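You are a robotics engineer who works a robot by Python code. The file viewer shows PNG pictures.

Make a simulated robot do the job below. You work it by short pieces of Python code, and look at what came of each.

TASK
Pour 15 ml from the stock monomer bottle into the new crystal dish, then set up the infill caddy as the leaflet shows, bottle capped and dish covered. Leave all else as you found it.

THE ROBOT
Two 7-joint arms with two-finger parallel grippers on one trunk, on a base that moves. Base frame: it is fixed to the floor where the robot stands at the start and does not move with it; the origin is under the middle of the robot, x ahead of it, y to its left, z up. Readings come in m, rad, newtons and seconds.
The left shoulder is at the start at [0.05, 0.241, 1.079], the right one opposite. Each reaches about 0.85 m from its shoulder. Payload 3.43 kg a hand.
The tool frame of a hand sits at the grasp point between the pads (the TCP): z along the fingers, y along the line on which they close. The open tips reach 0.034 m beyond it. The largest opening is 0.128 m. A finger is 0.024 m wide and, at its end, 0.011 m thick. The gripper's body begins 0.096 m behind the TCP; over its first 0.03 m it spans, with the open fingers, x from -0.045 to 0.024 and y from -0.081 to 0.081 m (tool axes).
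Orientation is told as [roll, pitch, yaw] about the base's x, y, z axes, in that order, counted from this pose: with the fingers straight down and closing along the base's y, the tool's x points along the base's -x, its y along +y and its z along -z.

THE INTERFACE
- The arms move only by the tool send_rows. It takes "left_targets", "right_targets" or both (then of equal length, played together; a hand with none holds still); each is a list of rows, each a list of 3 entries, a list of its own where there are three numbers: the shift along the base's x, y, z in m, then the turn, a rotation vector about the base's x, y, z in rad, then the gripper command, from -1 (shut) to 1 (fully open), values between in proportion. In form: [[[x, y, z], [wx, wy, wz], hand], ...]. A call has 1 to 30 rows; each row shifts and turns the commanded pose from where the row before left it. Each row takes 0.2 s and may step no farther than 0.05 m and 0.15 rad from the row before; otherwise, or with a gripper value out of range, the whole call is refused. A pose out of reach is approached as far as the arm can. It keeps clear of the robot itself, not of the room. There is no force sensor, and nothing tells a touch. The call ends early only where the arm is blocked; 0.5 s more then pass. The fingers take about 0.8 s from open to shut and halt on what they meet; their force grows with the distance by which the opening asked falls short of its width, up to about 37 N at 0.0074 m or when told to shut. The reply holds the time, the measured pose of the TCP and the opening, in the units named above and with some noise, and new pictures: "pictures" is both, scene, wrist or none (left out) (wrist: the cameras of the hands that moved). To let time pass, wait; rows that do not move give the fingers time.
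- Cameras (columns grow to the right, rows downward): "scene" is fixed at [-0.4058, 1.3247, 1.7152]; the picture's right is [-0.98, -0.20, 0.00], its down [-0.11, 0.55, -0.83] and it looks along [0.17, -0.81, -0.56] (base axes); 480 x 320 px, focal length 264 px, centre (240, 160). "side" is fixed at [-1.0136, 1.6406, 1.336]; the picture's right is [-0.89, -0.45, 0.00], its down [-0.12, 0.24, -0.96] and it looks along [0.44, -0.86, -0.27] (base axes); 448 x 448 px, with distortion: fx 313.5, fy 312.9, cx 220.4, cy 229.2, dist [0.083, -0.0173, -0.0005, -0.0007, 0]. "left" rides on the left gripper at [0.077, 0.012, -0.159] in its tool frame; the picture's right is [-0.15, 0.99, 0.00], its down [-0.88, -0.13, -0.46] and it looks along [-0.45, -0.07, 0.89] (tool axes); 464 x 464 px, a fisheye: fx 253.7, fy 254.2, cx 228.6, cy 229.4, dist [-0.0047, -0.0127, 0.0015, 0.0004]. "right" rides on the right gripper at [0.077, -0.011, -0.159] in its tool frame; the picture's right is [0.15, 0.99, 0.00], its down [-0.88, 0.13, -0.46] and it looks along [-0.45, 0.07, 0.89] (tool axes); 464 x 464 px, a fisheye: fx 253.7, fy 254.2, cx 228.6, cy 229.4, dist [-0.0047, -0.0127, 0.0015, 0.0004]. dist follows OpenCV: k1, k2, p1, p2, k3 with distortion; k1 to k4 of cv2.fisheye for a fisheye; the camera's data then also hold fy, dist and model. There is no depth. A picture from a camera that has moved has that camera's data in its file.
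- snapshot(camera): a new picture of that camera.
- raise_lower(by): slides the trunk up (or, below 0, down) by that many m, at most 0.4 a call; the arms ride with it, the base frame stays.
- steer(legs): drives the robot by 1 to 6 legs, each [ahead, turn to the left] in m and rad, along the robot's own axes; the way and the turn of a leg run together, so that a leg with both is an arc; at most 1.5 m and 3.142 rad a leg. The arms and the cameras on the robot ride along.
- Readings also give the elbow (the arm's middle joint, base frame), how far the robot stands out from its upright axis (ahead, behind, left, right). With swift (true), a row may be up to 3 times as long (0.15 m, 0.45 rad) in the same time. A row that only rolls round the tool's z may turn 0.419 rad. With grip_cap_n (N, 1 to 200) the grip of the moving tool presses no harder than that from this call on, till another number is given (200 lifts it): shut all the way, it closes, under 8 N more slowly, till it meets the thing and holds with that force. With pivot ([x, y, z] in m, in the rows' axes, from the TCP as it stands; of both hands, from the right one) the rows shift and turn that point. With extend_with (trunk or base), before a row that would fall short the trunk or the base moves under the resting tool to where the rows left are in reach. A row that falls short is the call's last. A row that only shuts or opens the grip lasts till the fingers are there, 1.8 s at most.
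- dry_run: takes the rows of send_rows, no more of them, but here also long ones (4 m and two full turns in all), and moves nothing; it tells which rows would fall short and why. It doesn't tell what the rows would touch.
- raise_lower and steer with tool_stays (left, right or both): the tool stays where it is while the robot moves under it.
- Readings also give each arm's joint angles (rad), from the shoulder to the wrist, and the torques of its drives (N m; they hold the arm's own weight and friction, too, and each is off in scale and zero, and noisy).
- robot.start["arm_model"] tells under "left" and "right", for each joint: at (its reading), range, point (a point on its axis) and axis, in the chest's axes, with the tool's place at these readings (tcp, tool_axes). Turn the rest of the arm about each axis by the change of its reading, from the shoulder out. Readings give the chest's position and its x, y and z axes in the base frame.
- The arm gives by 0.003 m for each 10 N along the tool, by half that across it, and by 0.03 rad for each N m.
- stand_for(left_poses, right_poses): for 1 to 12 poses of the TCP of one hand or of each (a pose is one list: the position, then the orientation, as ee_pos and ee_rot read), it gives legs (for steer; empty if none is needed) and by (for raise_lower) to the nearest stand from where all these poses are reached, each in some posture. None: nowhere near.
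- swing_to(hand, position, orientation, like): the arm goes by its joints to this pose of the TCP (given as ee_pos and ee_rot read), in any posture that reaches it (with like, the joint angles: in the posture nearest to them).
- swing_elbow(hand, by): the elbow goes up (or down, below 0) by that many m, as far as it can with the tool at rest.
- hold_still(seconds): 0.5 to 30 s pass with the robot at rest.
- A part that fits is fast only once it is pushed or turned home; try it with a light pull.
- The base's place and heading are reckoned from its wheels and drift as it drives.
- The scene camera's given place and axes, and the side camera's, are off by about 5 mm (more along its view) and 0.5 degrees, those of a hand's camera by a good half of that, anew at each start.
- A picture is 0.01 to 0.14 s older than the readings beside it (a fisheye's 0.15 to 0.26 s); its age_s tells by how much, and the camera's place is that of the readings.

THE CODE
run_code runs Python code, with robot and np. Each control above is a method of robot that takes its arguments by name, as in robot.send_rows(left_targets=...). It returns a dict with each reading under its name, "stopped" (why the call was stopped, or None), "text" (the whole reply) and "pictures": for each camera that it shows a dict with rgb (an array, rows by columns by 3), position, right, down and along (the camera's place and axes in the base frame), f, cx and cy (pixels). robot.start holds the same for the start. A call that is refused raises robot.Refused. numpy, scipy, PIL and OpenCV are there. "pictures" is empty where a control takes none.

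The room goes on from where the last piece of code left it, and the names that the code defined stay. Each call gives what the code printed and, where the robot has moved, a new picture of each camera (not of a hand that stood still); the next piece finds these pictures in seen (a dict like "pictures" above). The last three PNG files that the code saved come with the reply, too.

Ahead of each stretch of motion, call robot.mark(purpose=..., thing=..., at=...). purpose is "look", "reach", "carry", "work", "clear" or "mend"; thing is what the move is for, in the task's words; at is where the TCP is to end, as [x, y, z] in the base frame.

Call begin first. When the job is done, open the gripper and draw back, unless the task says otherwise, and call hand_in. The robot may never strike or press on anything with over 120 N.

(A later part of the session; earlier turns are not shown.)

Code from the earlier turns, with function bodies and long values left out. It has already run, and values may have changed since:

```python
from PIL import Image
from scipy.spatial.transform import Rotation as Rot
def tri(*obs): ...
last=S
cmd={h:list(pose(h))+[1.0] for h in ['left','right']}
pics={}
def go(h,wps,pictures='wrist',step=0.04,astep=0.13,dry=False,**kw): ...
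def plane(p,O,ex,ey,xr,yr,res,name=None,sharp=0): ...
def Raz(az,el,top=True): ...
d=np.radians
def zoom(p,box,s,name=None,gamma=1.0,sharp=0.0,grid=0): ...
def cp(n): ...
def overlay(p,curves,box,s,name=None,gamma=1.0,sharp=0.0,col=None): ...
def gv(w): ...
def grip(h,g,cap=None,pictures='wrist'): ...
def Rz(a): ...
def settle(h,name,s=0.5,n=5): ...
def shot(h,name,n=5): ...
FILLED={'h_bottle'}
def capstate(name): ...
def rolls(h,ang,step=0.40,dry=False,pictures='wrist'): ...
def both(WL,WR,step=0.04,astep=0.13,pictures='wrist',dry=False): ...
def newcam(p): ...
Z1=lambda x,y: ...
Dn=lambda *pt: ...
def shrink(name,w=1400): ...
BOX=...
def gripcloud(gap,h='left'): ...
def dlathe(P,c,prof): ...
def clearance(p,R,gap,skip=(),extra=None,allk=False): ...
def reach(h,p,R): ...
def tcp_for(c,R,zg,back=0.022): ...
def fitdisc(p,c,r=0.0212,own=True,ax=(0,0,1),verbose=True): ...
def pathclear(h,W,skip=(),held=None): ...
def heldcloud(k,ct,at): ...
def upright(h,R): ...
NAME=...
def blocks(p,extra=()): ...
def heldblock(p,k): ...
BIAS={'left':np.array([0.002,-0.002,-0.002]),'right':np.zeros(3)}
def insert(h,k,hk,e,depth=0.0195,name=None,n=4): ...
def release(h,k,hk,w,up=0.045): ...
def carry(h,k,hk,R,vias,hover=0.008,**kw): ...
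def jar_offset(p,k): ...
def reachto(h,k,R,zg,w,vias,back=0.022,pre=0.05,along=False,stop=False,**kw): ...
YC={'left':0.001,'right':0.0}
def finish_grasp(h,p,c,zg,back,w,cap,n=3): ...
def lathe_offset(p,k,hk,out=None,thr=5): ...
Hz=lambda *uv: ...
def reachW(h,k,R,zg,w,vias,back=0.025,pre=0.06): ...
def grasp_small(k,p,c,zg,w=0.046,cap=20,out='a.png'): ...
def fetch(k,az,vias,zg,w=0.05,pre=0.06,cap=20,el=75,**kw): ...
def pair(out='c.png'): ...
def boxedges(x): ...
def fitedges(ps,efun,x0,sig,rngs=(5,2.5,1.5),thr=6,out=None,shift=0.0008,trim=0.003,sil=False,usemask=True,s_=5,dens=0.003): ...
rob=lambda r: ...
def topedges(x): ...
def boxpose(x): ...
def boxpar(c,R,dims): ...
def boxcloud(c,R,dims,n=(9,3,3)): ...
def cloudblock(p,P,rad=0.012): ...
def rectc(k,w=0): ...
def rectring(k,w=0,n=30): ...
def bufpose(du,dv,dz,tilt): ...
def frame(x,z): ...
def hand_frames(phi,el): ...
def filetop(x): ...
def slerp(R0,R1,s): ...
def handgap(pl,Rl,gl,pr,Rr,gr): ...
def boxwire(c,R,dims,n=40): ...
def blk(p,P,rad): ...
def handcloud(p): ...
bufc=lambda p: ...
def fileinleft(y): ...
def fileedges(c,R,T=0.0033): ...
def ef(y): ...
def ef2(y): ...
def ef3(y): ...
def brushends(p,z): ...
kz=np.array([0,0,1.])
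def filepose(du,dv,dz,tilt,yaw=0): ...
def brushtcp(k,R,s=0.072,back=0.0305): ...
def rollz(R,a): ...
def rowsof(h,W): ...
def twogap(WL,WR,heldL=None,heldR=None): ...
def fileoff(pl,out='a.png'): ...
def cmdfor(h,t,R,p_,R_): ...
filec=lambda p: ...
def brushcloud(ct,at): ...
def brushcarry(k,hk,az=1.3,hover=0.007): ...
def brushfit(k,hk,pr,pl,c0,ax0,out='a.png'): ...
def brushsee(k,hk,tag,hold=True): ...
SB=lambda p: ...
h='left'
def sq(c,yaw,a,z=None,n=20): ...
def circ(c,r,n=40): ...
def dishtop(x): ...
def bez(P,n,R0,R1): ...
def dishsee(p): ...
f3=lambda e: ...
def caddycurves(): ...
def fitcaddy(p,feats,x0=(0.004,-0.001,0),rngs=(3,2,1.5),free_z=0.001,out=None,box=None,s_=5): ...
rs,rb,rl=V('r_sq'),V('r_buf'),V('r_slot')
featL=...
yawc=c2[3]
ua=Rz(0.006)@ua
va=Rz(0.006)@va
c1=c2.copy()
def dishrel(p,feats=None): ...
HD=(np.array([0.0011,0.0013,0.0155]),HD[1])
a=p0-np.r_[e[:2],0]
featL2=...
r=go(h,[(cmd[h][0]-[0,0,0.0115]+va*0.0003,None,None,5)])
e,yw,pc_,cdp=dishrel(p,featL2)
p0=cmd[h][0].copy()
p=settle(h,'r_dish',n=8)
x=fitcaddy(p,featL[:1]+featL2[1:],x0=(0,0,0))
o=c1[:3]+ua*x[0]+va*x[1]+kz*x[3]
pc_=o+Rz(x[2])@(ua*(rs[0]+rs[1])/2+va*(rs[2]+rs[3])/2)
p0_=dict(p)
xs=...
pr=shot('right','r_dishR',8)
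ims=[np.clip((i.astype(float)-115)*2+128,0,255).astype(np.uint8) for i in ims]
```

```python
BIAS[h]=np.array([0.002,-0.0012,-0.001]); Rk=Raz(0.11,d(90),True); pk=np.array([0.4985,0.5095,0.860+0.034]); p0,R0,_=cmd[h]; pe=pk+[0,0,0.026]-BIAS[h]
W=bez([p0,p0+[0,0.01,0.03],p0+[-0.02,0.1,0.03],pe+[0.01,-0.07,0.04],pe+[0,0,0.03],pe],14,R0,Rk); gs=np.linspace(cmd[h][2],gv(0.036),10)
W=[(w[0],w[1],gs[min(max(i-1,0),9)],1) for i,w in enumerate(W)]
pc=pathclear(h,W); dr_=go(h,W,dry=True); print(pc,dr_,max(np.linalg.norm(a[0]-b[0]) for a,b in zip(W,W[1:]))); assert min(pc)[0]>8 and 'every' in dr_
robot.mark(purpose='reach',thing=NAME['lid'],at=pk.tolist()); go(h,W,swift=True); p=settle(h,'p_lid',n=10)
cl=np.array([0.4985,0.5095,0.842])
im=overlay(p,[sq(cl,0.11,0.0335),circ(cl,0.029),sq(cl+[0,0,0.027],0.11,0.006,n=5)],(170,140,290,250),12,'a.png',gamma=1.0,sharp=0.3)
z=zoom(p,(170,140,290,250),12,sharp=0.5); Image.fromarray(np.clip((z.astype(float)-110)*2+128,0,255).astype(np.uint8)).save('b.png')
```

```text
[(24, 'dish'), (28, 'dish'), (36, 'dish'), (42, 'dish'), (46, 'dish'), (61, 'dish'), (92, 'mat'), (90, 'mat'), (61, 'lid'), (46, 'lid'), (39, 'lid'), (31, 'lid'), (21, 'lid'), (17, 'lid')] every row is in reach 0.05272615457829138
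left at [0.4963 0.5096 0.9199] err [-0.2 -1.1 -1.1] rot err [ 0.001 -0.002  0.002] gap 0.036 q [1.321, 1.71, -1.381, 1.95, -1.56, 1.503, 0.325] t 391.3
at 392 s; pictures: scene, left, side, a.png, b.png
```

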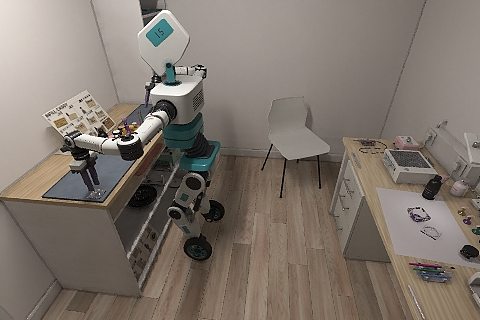

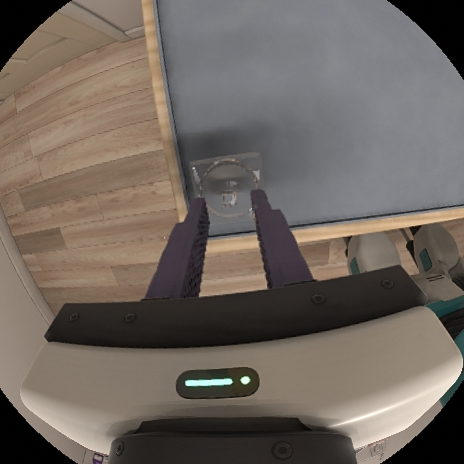

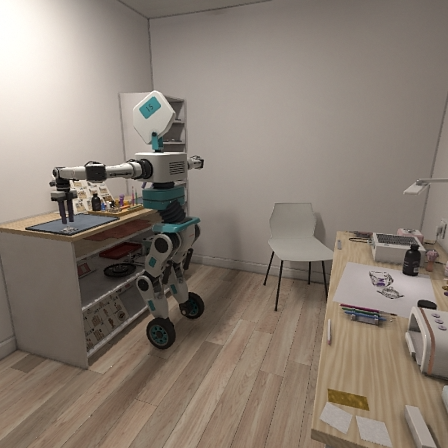

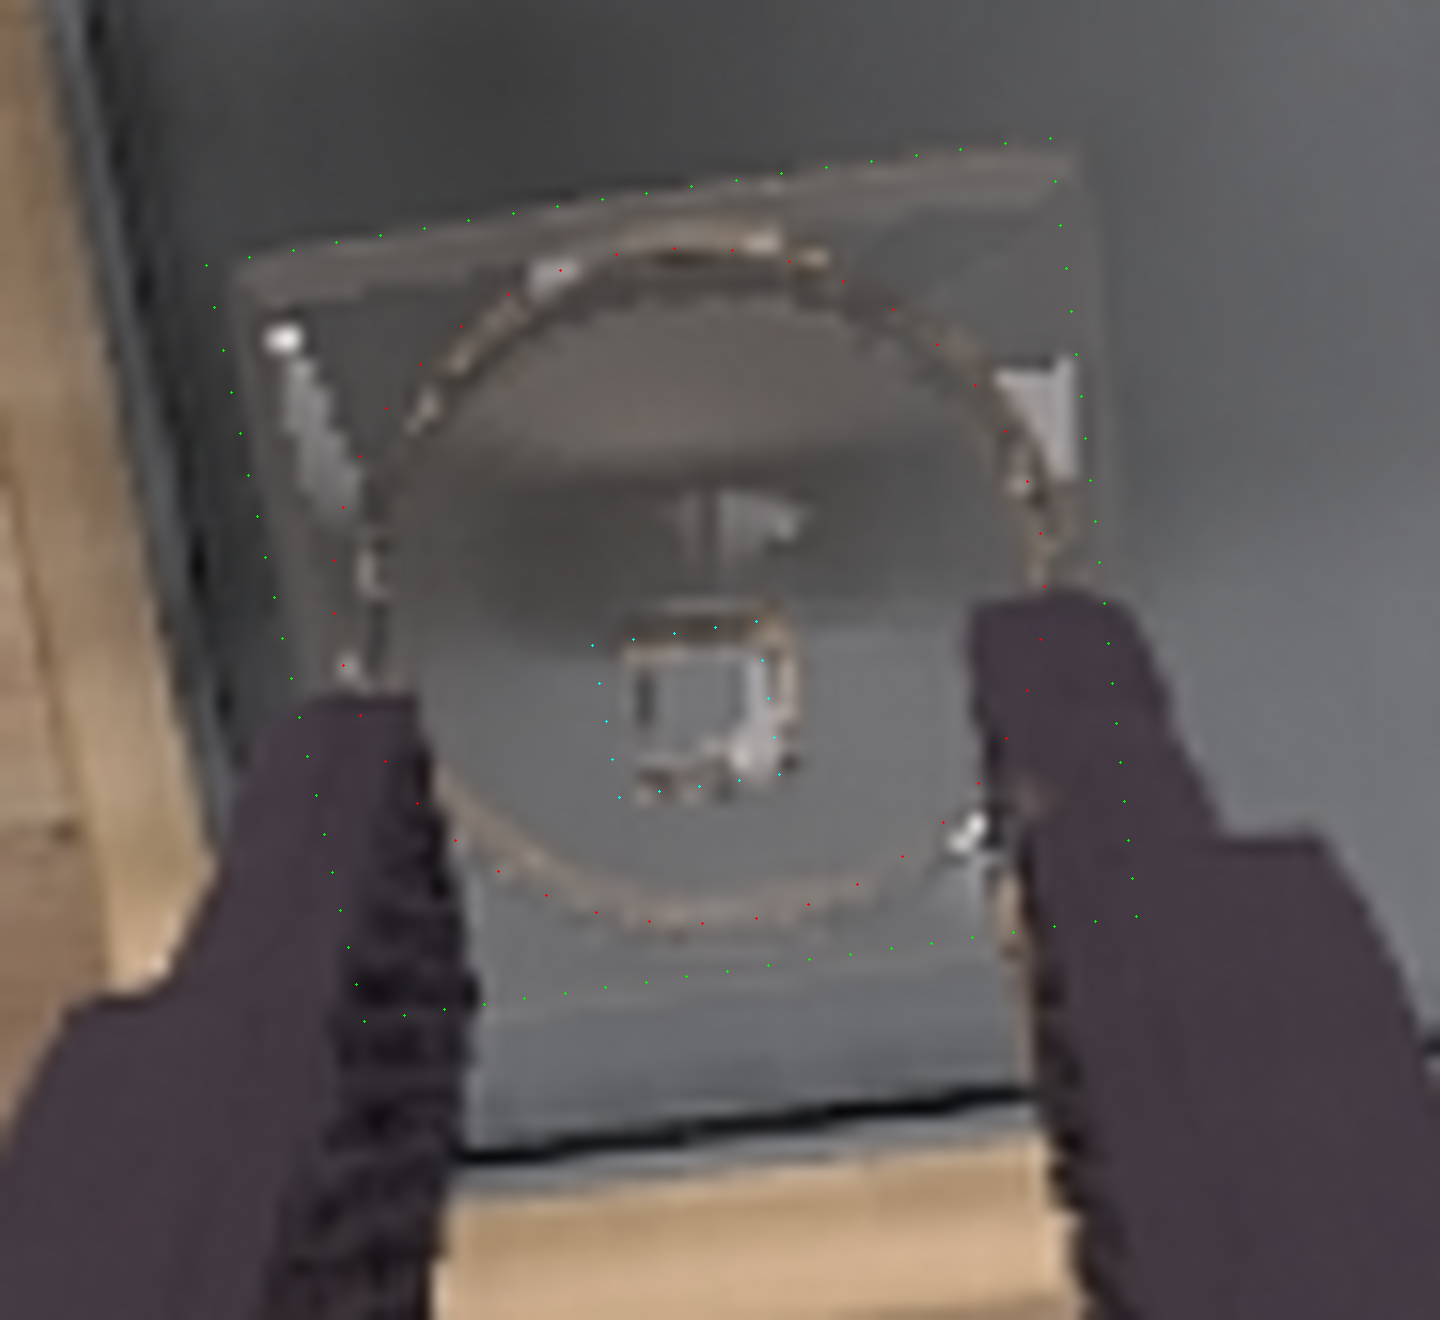

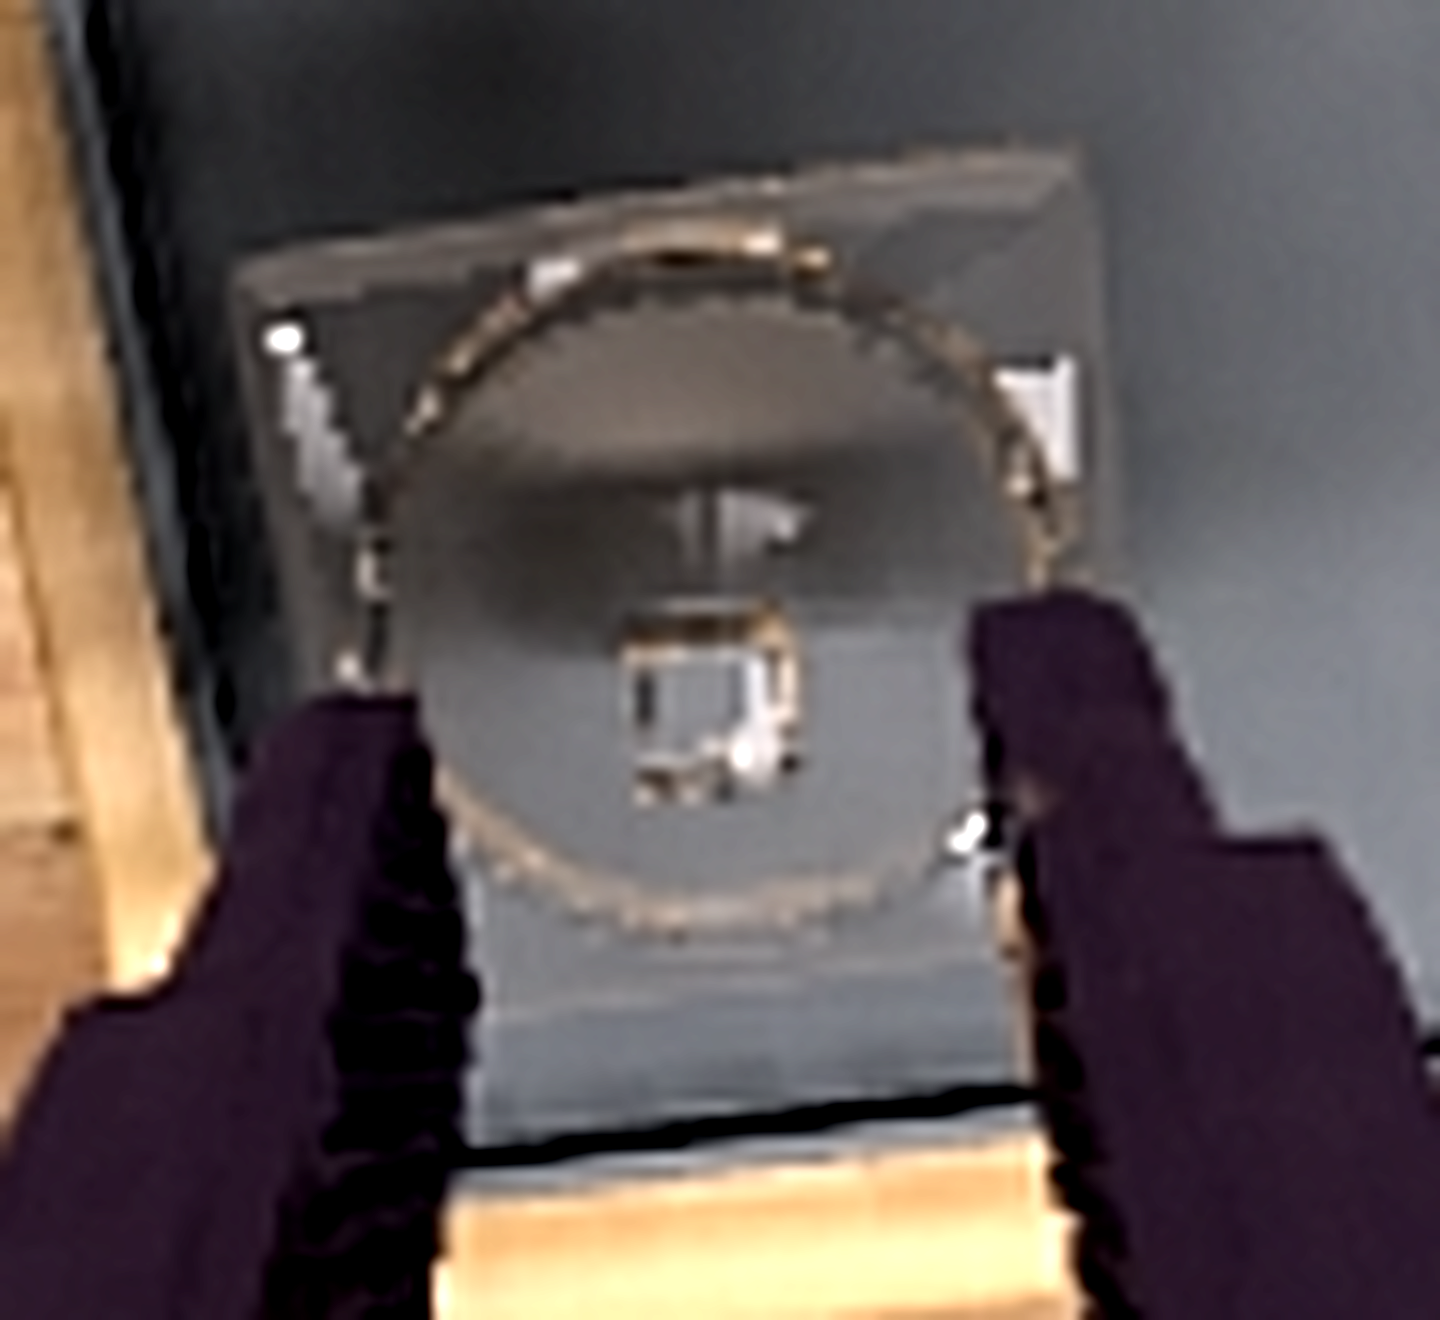

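```python
def unrot(X,Y,box,s): # pixel in the rot90(-1) zoom -> source pixel
    H=(box[3]-box[1])*s; return (box[0]+Y/s-0.5, box[1]+(H-X)/s-0.5)
obs=[(cp('p_lid'),(170+710/12-0.5,140+700/12-0.5)),(newcam(pics['L2']),(150+268/8-0.5,180+511/8-0.5)),(newcam(pics['P78']),unrot(197,568,(230,20,420,290),5)),(newcam(pics['P84']),unrot(253,708,(210,20,420,290),5))]
X,res=tri(*obs); print(X,res)
print(tri(*obs[1:]))
def lidsq(x): 
    c=np.array(x[:3]); R=Rot.from_rotvec([x[5],x[6],0]).as_matrix()@Rz(x[3]); a=x[4]/2; n=R[:,2]
    return [(c+R[:,i]*s*a-R[:,j]*(a-0.002),c+R[:,i]*s*a+R[:,j]*(a-0.002),n,-n) for i,j in ((0,1),(1,0)) for s in (1,-1)]
xl=fitedges([p],lidsq,[0.4977,0.5075,0.842,0.11,0.067,0,0],[.002,.002,.001,.03,.001,1e-6,1e-6],shift=1e-6,trim=0,rngs=(2,1.5,1.2),out='a.png',s_=10,dens=0.002,thr=2)
print(p['tcp'],p['R'].T@(xl[:3]-p['tcp']))
ims=[]
for k,bx in (('P78',(325,225,370,275)),('P84',(330,215,375,265))):
    q_=newcam(pics[k]); ims.append(np.rot90(overlay(q_,[np.array([[X[0],X[1],z] for z in np.arange(0.842,0.875,0.004)])],bx,16,sharp=0.5,gamma=0.8),-1))
Image.fromarray(np.hstack(ims)).save('b.png')
```

```text
[0.4966 0.5063 0.8618] [array([1.8, 0. ]), array([-1. , -1.5]), array([ 1.4, -0.1]), array([0.6, 0.5])]
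(array([0.4946, 0.5034, 0.8655]), [array([ 0. , -0.1]), array([ 0.6, -0.3]), array([-0.5,  0.4])])
fit [ 0.4977  0.5079  0.8425  0.1003  0.0688 -0.      0.    ] sd [0.0003 0.0001 0.0009 0.0041 0.0003 0.     0.    ] n 81 med px 0.19 shifts 
[0.4977 0.5085 0.9198] [-0.0003  0.0006  0.0773]
at 392 s; pictures: a.png, b.png
```

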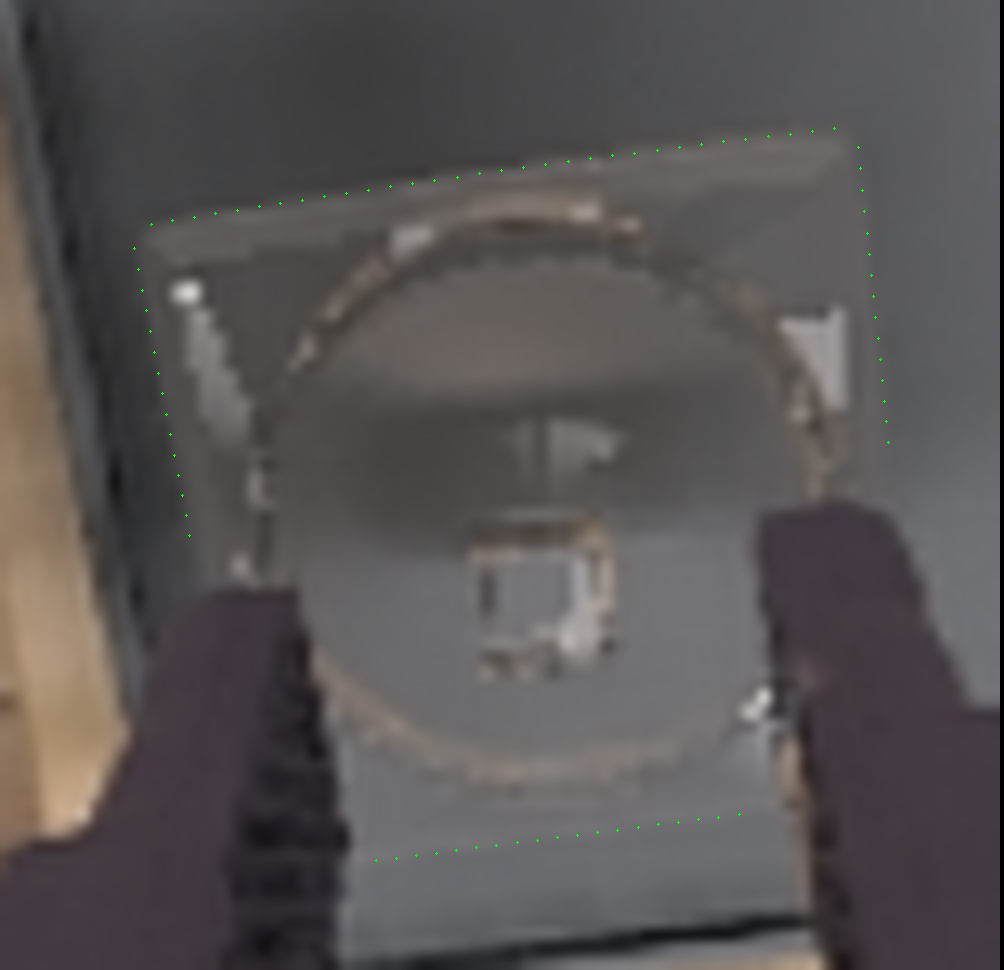

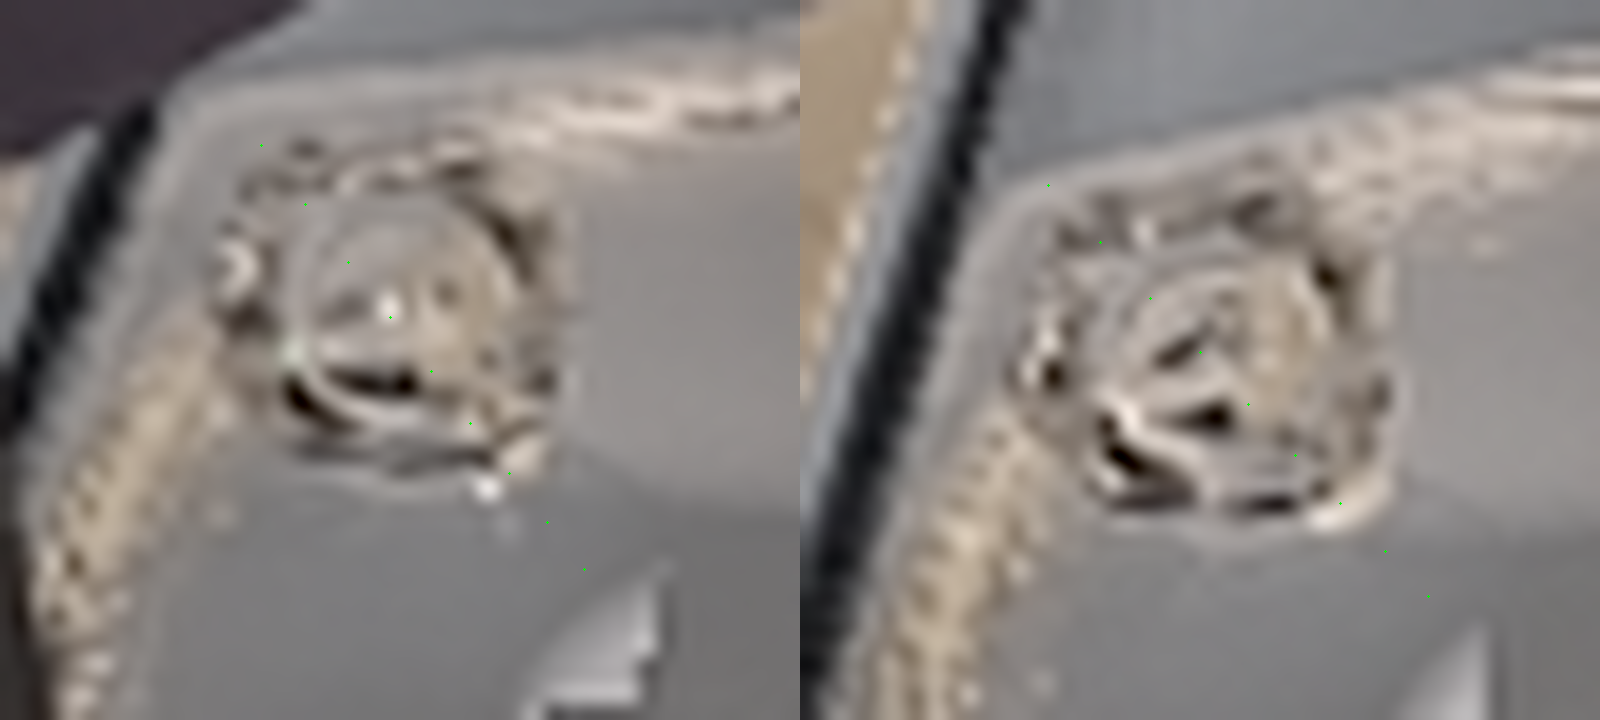

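```python
Rk2=Raz(0.105,d(90),True); tg=np.array([0.4977,0.5079,0.8585+0.034])-YC[h]*Rk2[:,1]; p1,R1=cmdfor(h,p['tcp'],p['R'],tg,Rk2)
r=go(h,[(p1,R1,gv(0.026),3)]); print(r['left_joint torques']); r=grip(h,-1,18)
q=shot(h,'g_lid',10)
xg=fitedges([q],lidsq,xl,[.002,.002,.002,.03,.0002,1e-6,1e-6],shift=1e-6,trim=0,rngs=(3,2,1.5,1.2),out='a.png',s_=10,dens=0.002,thr=2)
print(q['tcp'],q['R'].T@(xg[:3]-q['tcp']),q['R'].T@Rz(xg[3]))
```

```text
left at [0.4974 0.5087 0.8923] err [ 1.  -2.4 -1.4] rot err [ 0.001 -0.002  0.005] gap 0.0257 q [1.274, 1.698, -1.426, 1.941, -1.59, 1.417, 0.328] t 392.8
[4.65, 2.99, 6.86, 0.21, 0.05, -0.03, 0.05]
left grip 0.0113 None [0.4977, 0.5094, 0.8929] t 393.8
fit [ 0.4977  0.5079  0.8432  0.1025  0.0688 -0.      0.    ] sd [0.0002 0.0001 0.0007 0.0035 0.0002 0.     0.    ] n 74 med px 0.17 shifts 
[0.4985 0.5088 0.8934] [-0.001   0.0009  0.0503] [[ 1.      0.0081  0.0022]
 [ 0.0081 -1.     -0.0006]
 [ 0.0022  0.0006 -1.    ]]
at 394 s; pictures: scene, left, side, a.png
```

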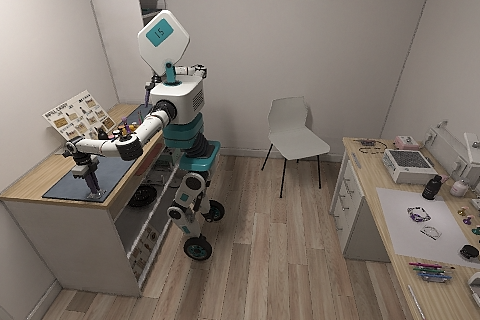

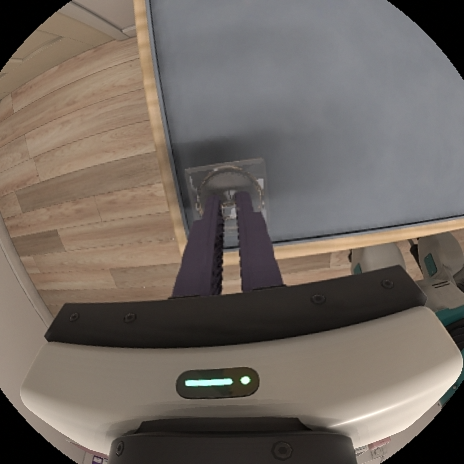

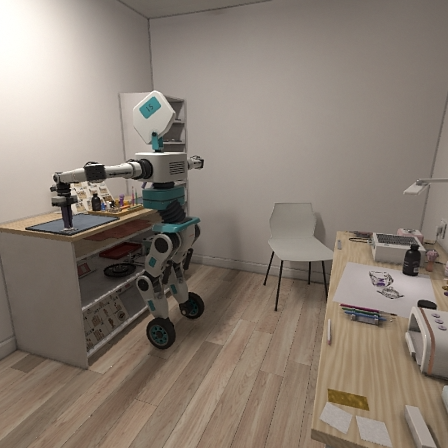

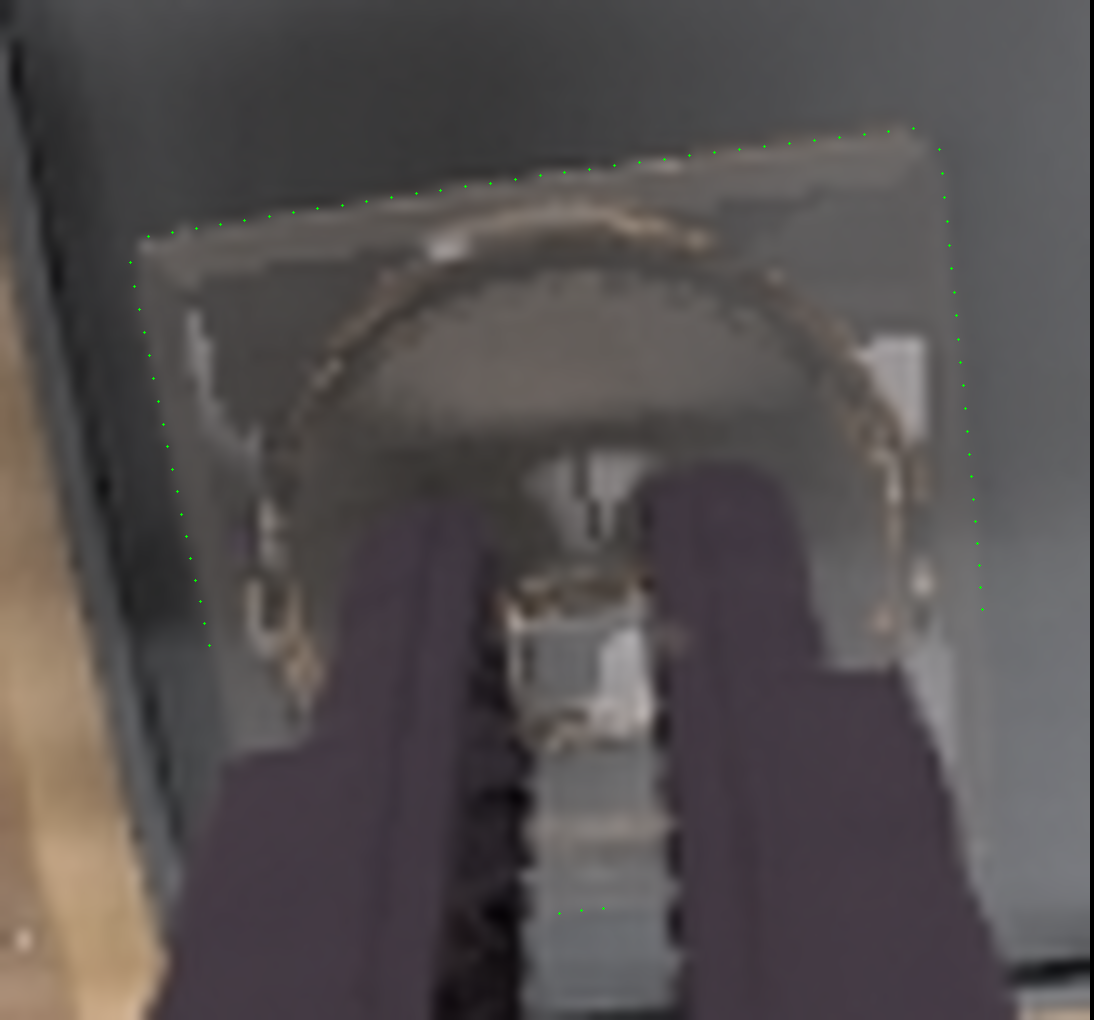

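```python
HLd=(q['R'].T@(xg[:3]-q['tcp']),q['R'].T@Rz(xg[3]+0.003)); BOX.pop('lid'); BIAS[h]=np.array([0.0022,-0.0022,-0.001])
dtop=rectc('r_sq',0.0235)+va*0.0002-ua*0.0008; Rt=Rz(yawc-0.004)@HLd[1].T; ph=dtop+[0,0,0.005+0.0078]-Rt@HLd[0]-BIAS[h]; p0,R0,_=cmd[h]; print(ph)
W=bez([p0,p0+[0,0,0.07],p0+[0.015,-0.05,0.08],ph+[-0.02,0.08,0.025],ph+[0,0,0.035],ph],17,R0,Rt)
hcLd=np.vstack([sq(np.array([0,0,0.]),0,0.0345,n=7),circ([0,0,-0.008],0.029,12)])@HLd[1].T+HLd[0]
pc=pathclear(h,W,held=hcLd); dr_=go(h,W,dry=True); print(pc,dr_,max(np.linalg.norm(a[0]-b[0]) for a,b in zip(W,W[1:]))); assert min(pc[:-2])[0]>=8 and 'every' in dr_
robot.mark(purpose='carry',thing=NAME['lid'],at=(ph-[0,0,0.01]).tolist()); go(h,W); p=settle(h,'h_lid',n=10); print(last['left_finger_gap'])
featL3=[(-0.17,0.05,-0.17,-0.115),(rb[0],rb[2]+0.002,rb[0],rb[3]-0.002),(rb[0]+0.003,rb[3],rb[1]-0.003,rb[3]),(-0.04,rl[3],rl[1]-0.003,rl[3]),(0.17,-0.115,0.17,-0.085),(-0.05,-0.12,0.16,-0.12)]
def lidrel(p,out='a.png'):
    x=fitcaddy(p,featL3,x0=(-0.001,0,0)); o=c1[:3]+ua*x[0]+va*x[1]+kz*x[3]; pc_=o+Rz(x[2])@(ua*(rs[0]+rs[1])/2+va*(rs[2]+rs[3])/2)
    cl=p['tcp']+p['R']@HLd[0]; Rl_=p['R']@HLd[1]; yw=np.arctan2(Rl_[1,0],Rl_[0,0])-yawc-x[2]; print('plate - pocket',f3(cl-pc_),'yaw',round(yw,4),'tilt',Rl_[:2,2].round(4))
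    p0_=dict(p); p0_['name']='none'; overlay(p0_,[sq(pc_+[0,0,0.0235],yawc+x[2],0.0357),sq(cl,yawc+x[2]+yw,0.0344),circ(pc_+[0,0,0.0235],0.030)],(170,135,295,255),11,out,gamma=0.8,sharp=0.3); return cl-pc_,yw,pc_
e,yw,pc_=lidrel(p); pr=shot('right','h_lidR',8); zoom(pr,(205,230,265,295),16,'b.png',gamma=0.8,sharp=0.3);
```

```text
[0.5795 0.0938 0.945 ]
[(25, 'mat'), (29, 'mat'), (39, 'mat'), (55, 'mat'), (72, 'mat'), (83, 'mat'), (91, 'mat'), (96, 'mat'), (99, 'mat'), (96, 'dish'), (60, 'dish'), (34, 'dish'), (29, 'dish'), (25, 'dish'), (18, 'dish'), (10, 'dish'), (7, 'dish')] every row is in reach 0.046479100378641364
left at [0.5815 0.093  0.9432] err [ 2.  -0.8 -1.8] rot err [0.002 0.002 0.007] gap 0.0113 q [1.433, 0.483, -1.377, 1.922, -1.642, 1.737, 1.503] t 397.5
0.0113
fit [-0.0011 -0.0002 -0.0011  0.0004] sd [0.0001 0.0001 0.0008 0.0002] n 293 med px 0.16 shifts 
plate - pocket [ 0.2 -0.5 35.5] yaw 0.0057 tilt [ 0.0028 -0.0005]
at 398 s; pictures: scene, left, side, a.png, b.png
```

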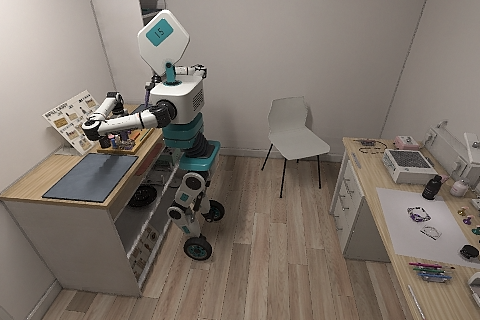

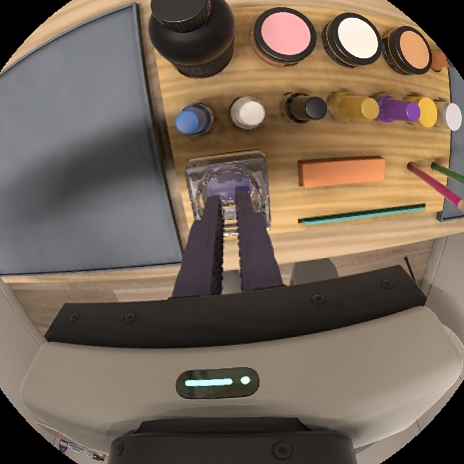

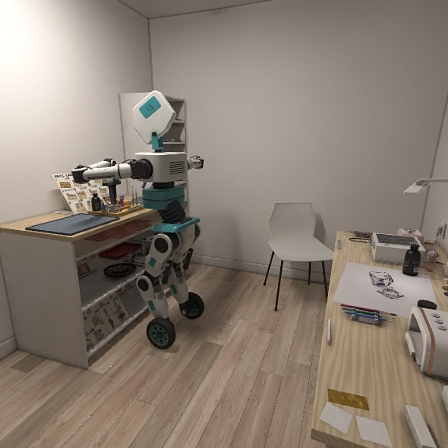

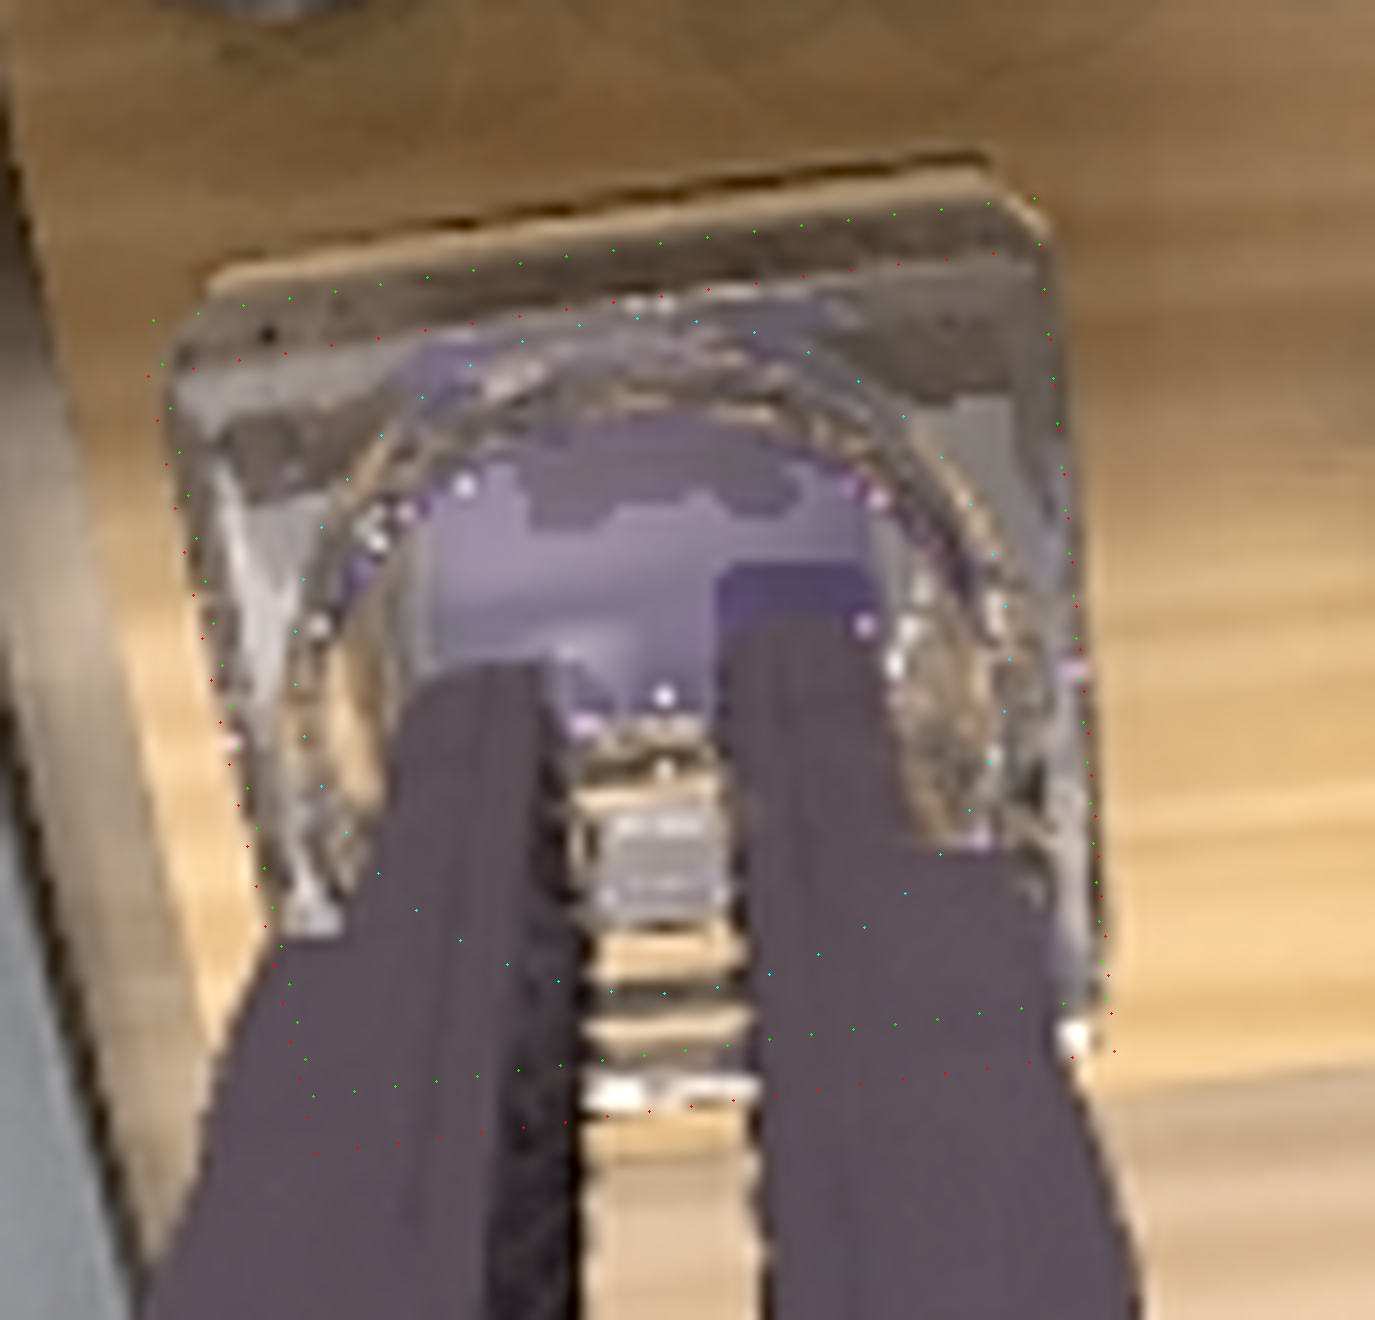

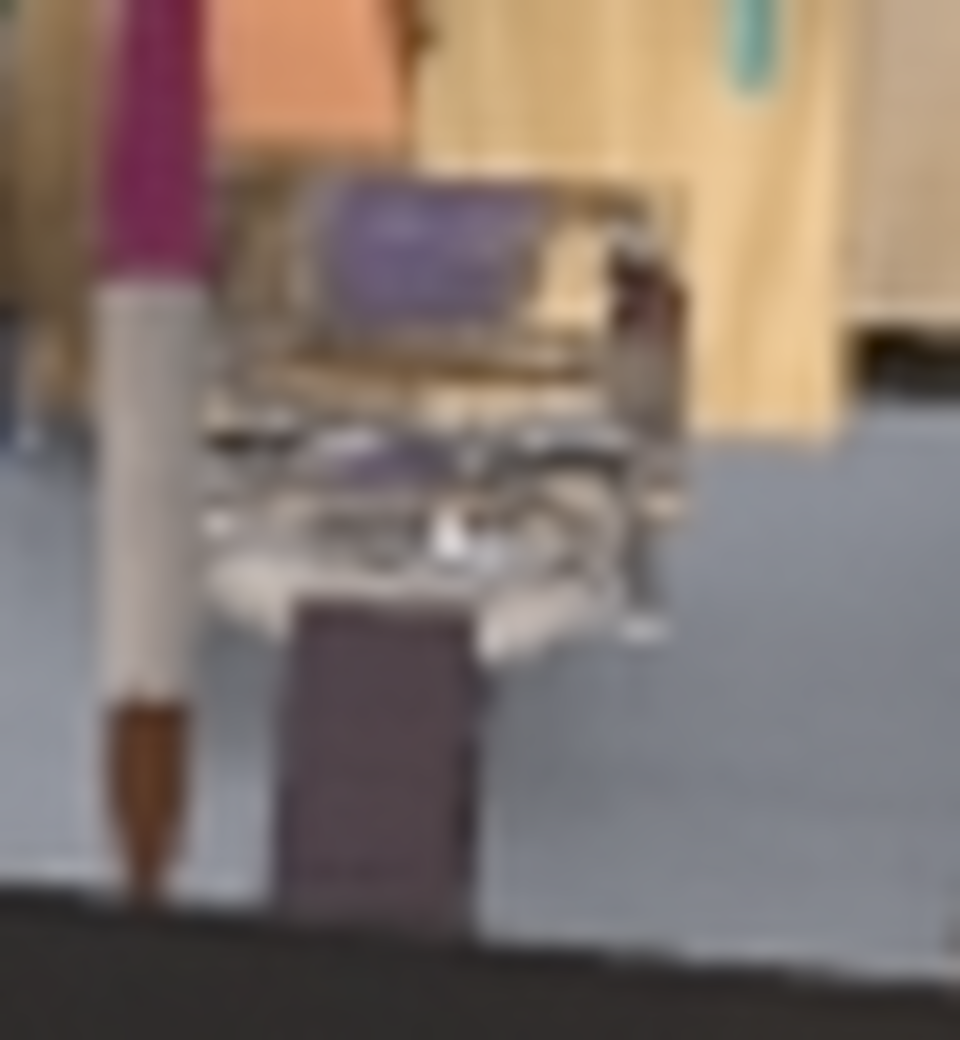

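```python
r=go(h,[(cmd[h][0]+va*0.0005-[0,0,0.002],Rz(-0.004)@cmd[h][1],None,2),(cmd[h][0]+va*0.0005-[0,0,0.008],None,None,3)]); print(r['left_joint torques'])
p=settle(h,'i_lid',n=10); e,yw,pc_=lidrel(p); pr=shot('right','i_lidR',8); zoom(pr,(205,230,265,295),16,'b.png',gamma=0.8,sharp=0.3);
```

```text
left at [0.5817 0.0931 0.9358] err [ 1.7 -0.8 -1.2] rot err [-0.001  0.002  0.002] gap 0.0113 q [1.419, 0.489, -1.386, 1.922, -1.66, 1.723, 1.487] t 399.3
[13.17, 0.13, 6.87, 0.9, 0.04, 0.01, -0.01]
fit [-0.0014 -0.     -0.0023  0.0007] sd [0.0001 0.0001 0.0007 0.0002] n 290 med px 0.17 shifts 
plate - pocket [-0.9  0.7 27.1] yaw -0.0031 tilt [ 0.0013 -0.0001]
at 400 s; pictures: scene, left, side, a.png, b.png
```

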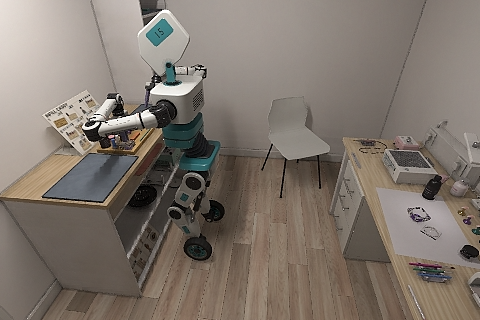

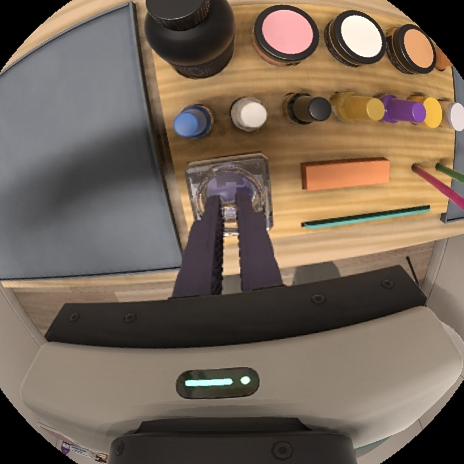

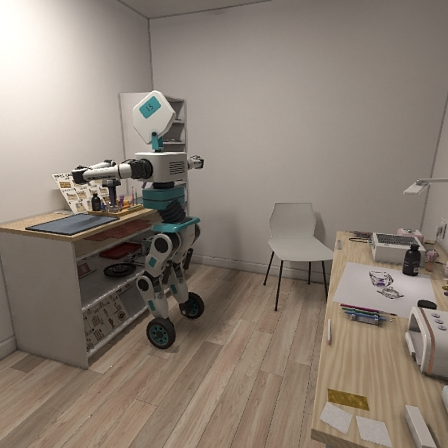

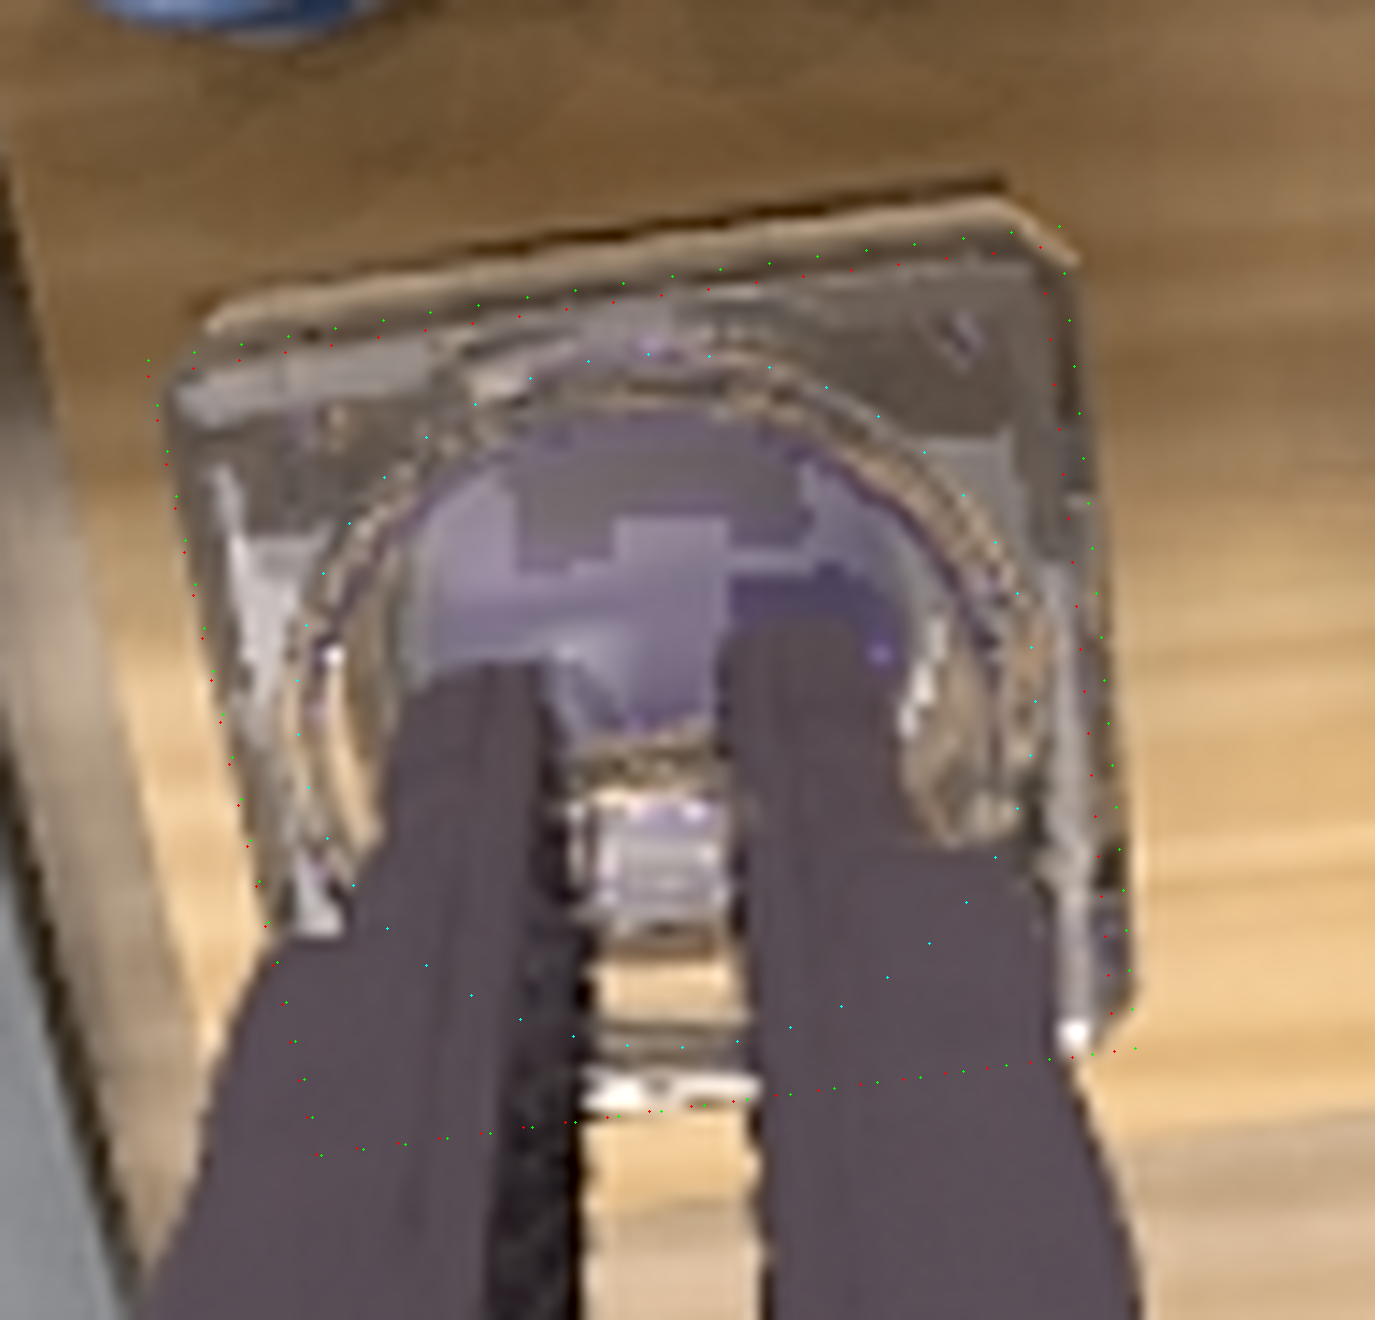

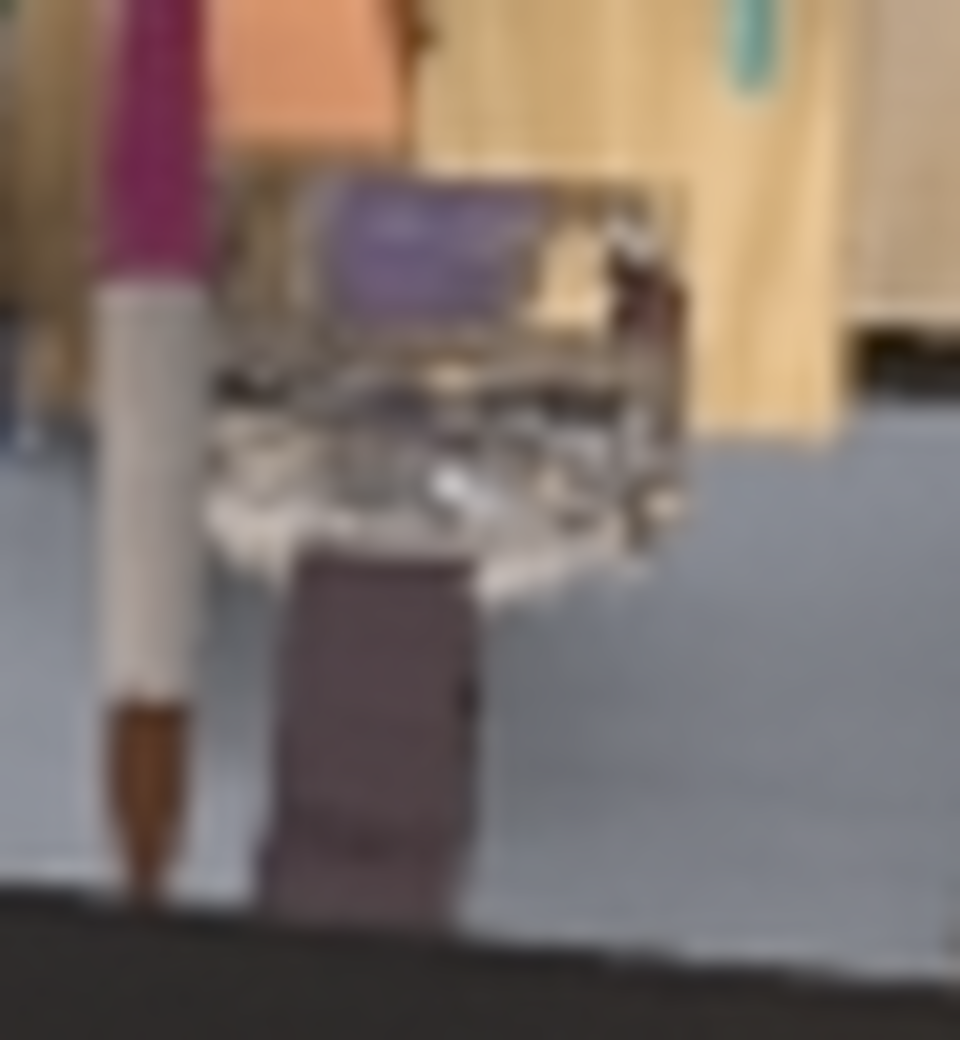

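```python
r=go(h,[(cmd[h][0]+ua*0.0009-va*0.0004-[0,0,0.0012],None,None,1),(cmd[h][0]+ua*0.0009-va*0.0004-[0,0,0.0052],None,None,3)]); print(r['left_joint torques'])
p=settle(h,'i_lid2',n=10); print(last['left_joint torques']); e,yw,pc_=lidrel(p); pr=shot('right','i_lidR2',8); zoom(pr,(205,230,265,295),16,'b.png',gamma=0.8,sharp=0.3);
```

```text
left at [0.5818 0.0917 0.9356] err [ 2.1 -1.2  3.8] rot err [-0.001 -0.005  0.001] gap 0.0113 q [1.419, 0.485, -1.388, 1.923, -1.665, 1.721, 1.491] t 400.7
[9.51, -0.02, 3.99, 0.69, -0.18, -0.44, 0.06]
[10.2, -0.23, 4.4, 0.22, -0.06, -0.29, 0.08]
fit [-0.0006  0.0003 -0.0021 -0.0013] sd [0.0001 0.0001 0.0007 0.0002] n 298 med px 0.17 shifts 
plate - pocket [ 0.2  0.3 26.4] yaw -0.0034 tilt [-0.0035  0.0006]
at 401 s; pictures: scene, side, a.png, b.png
```

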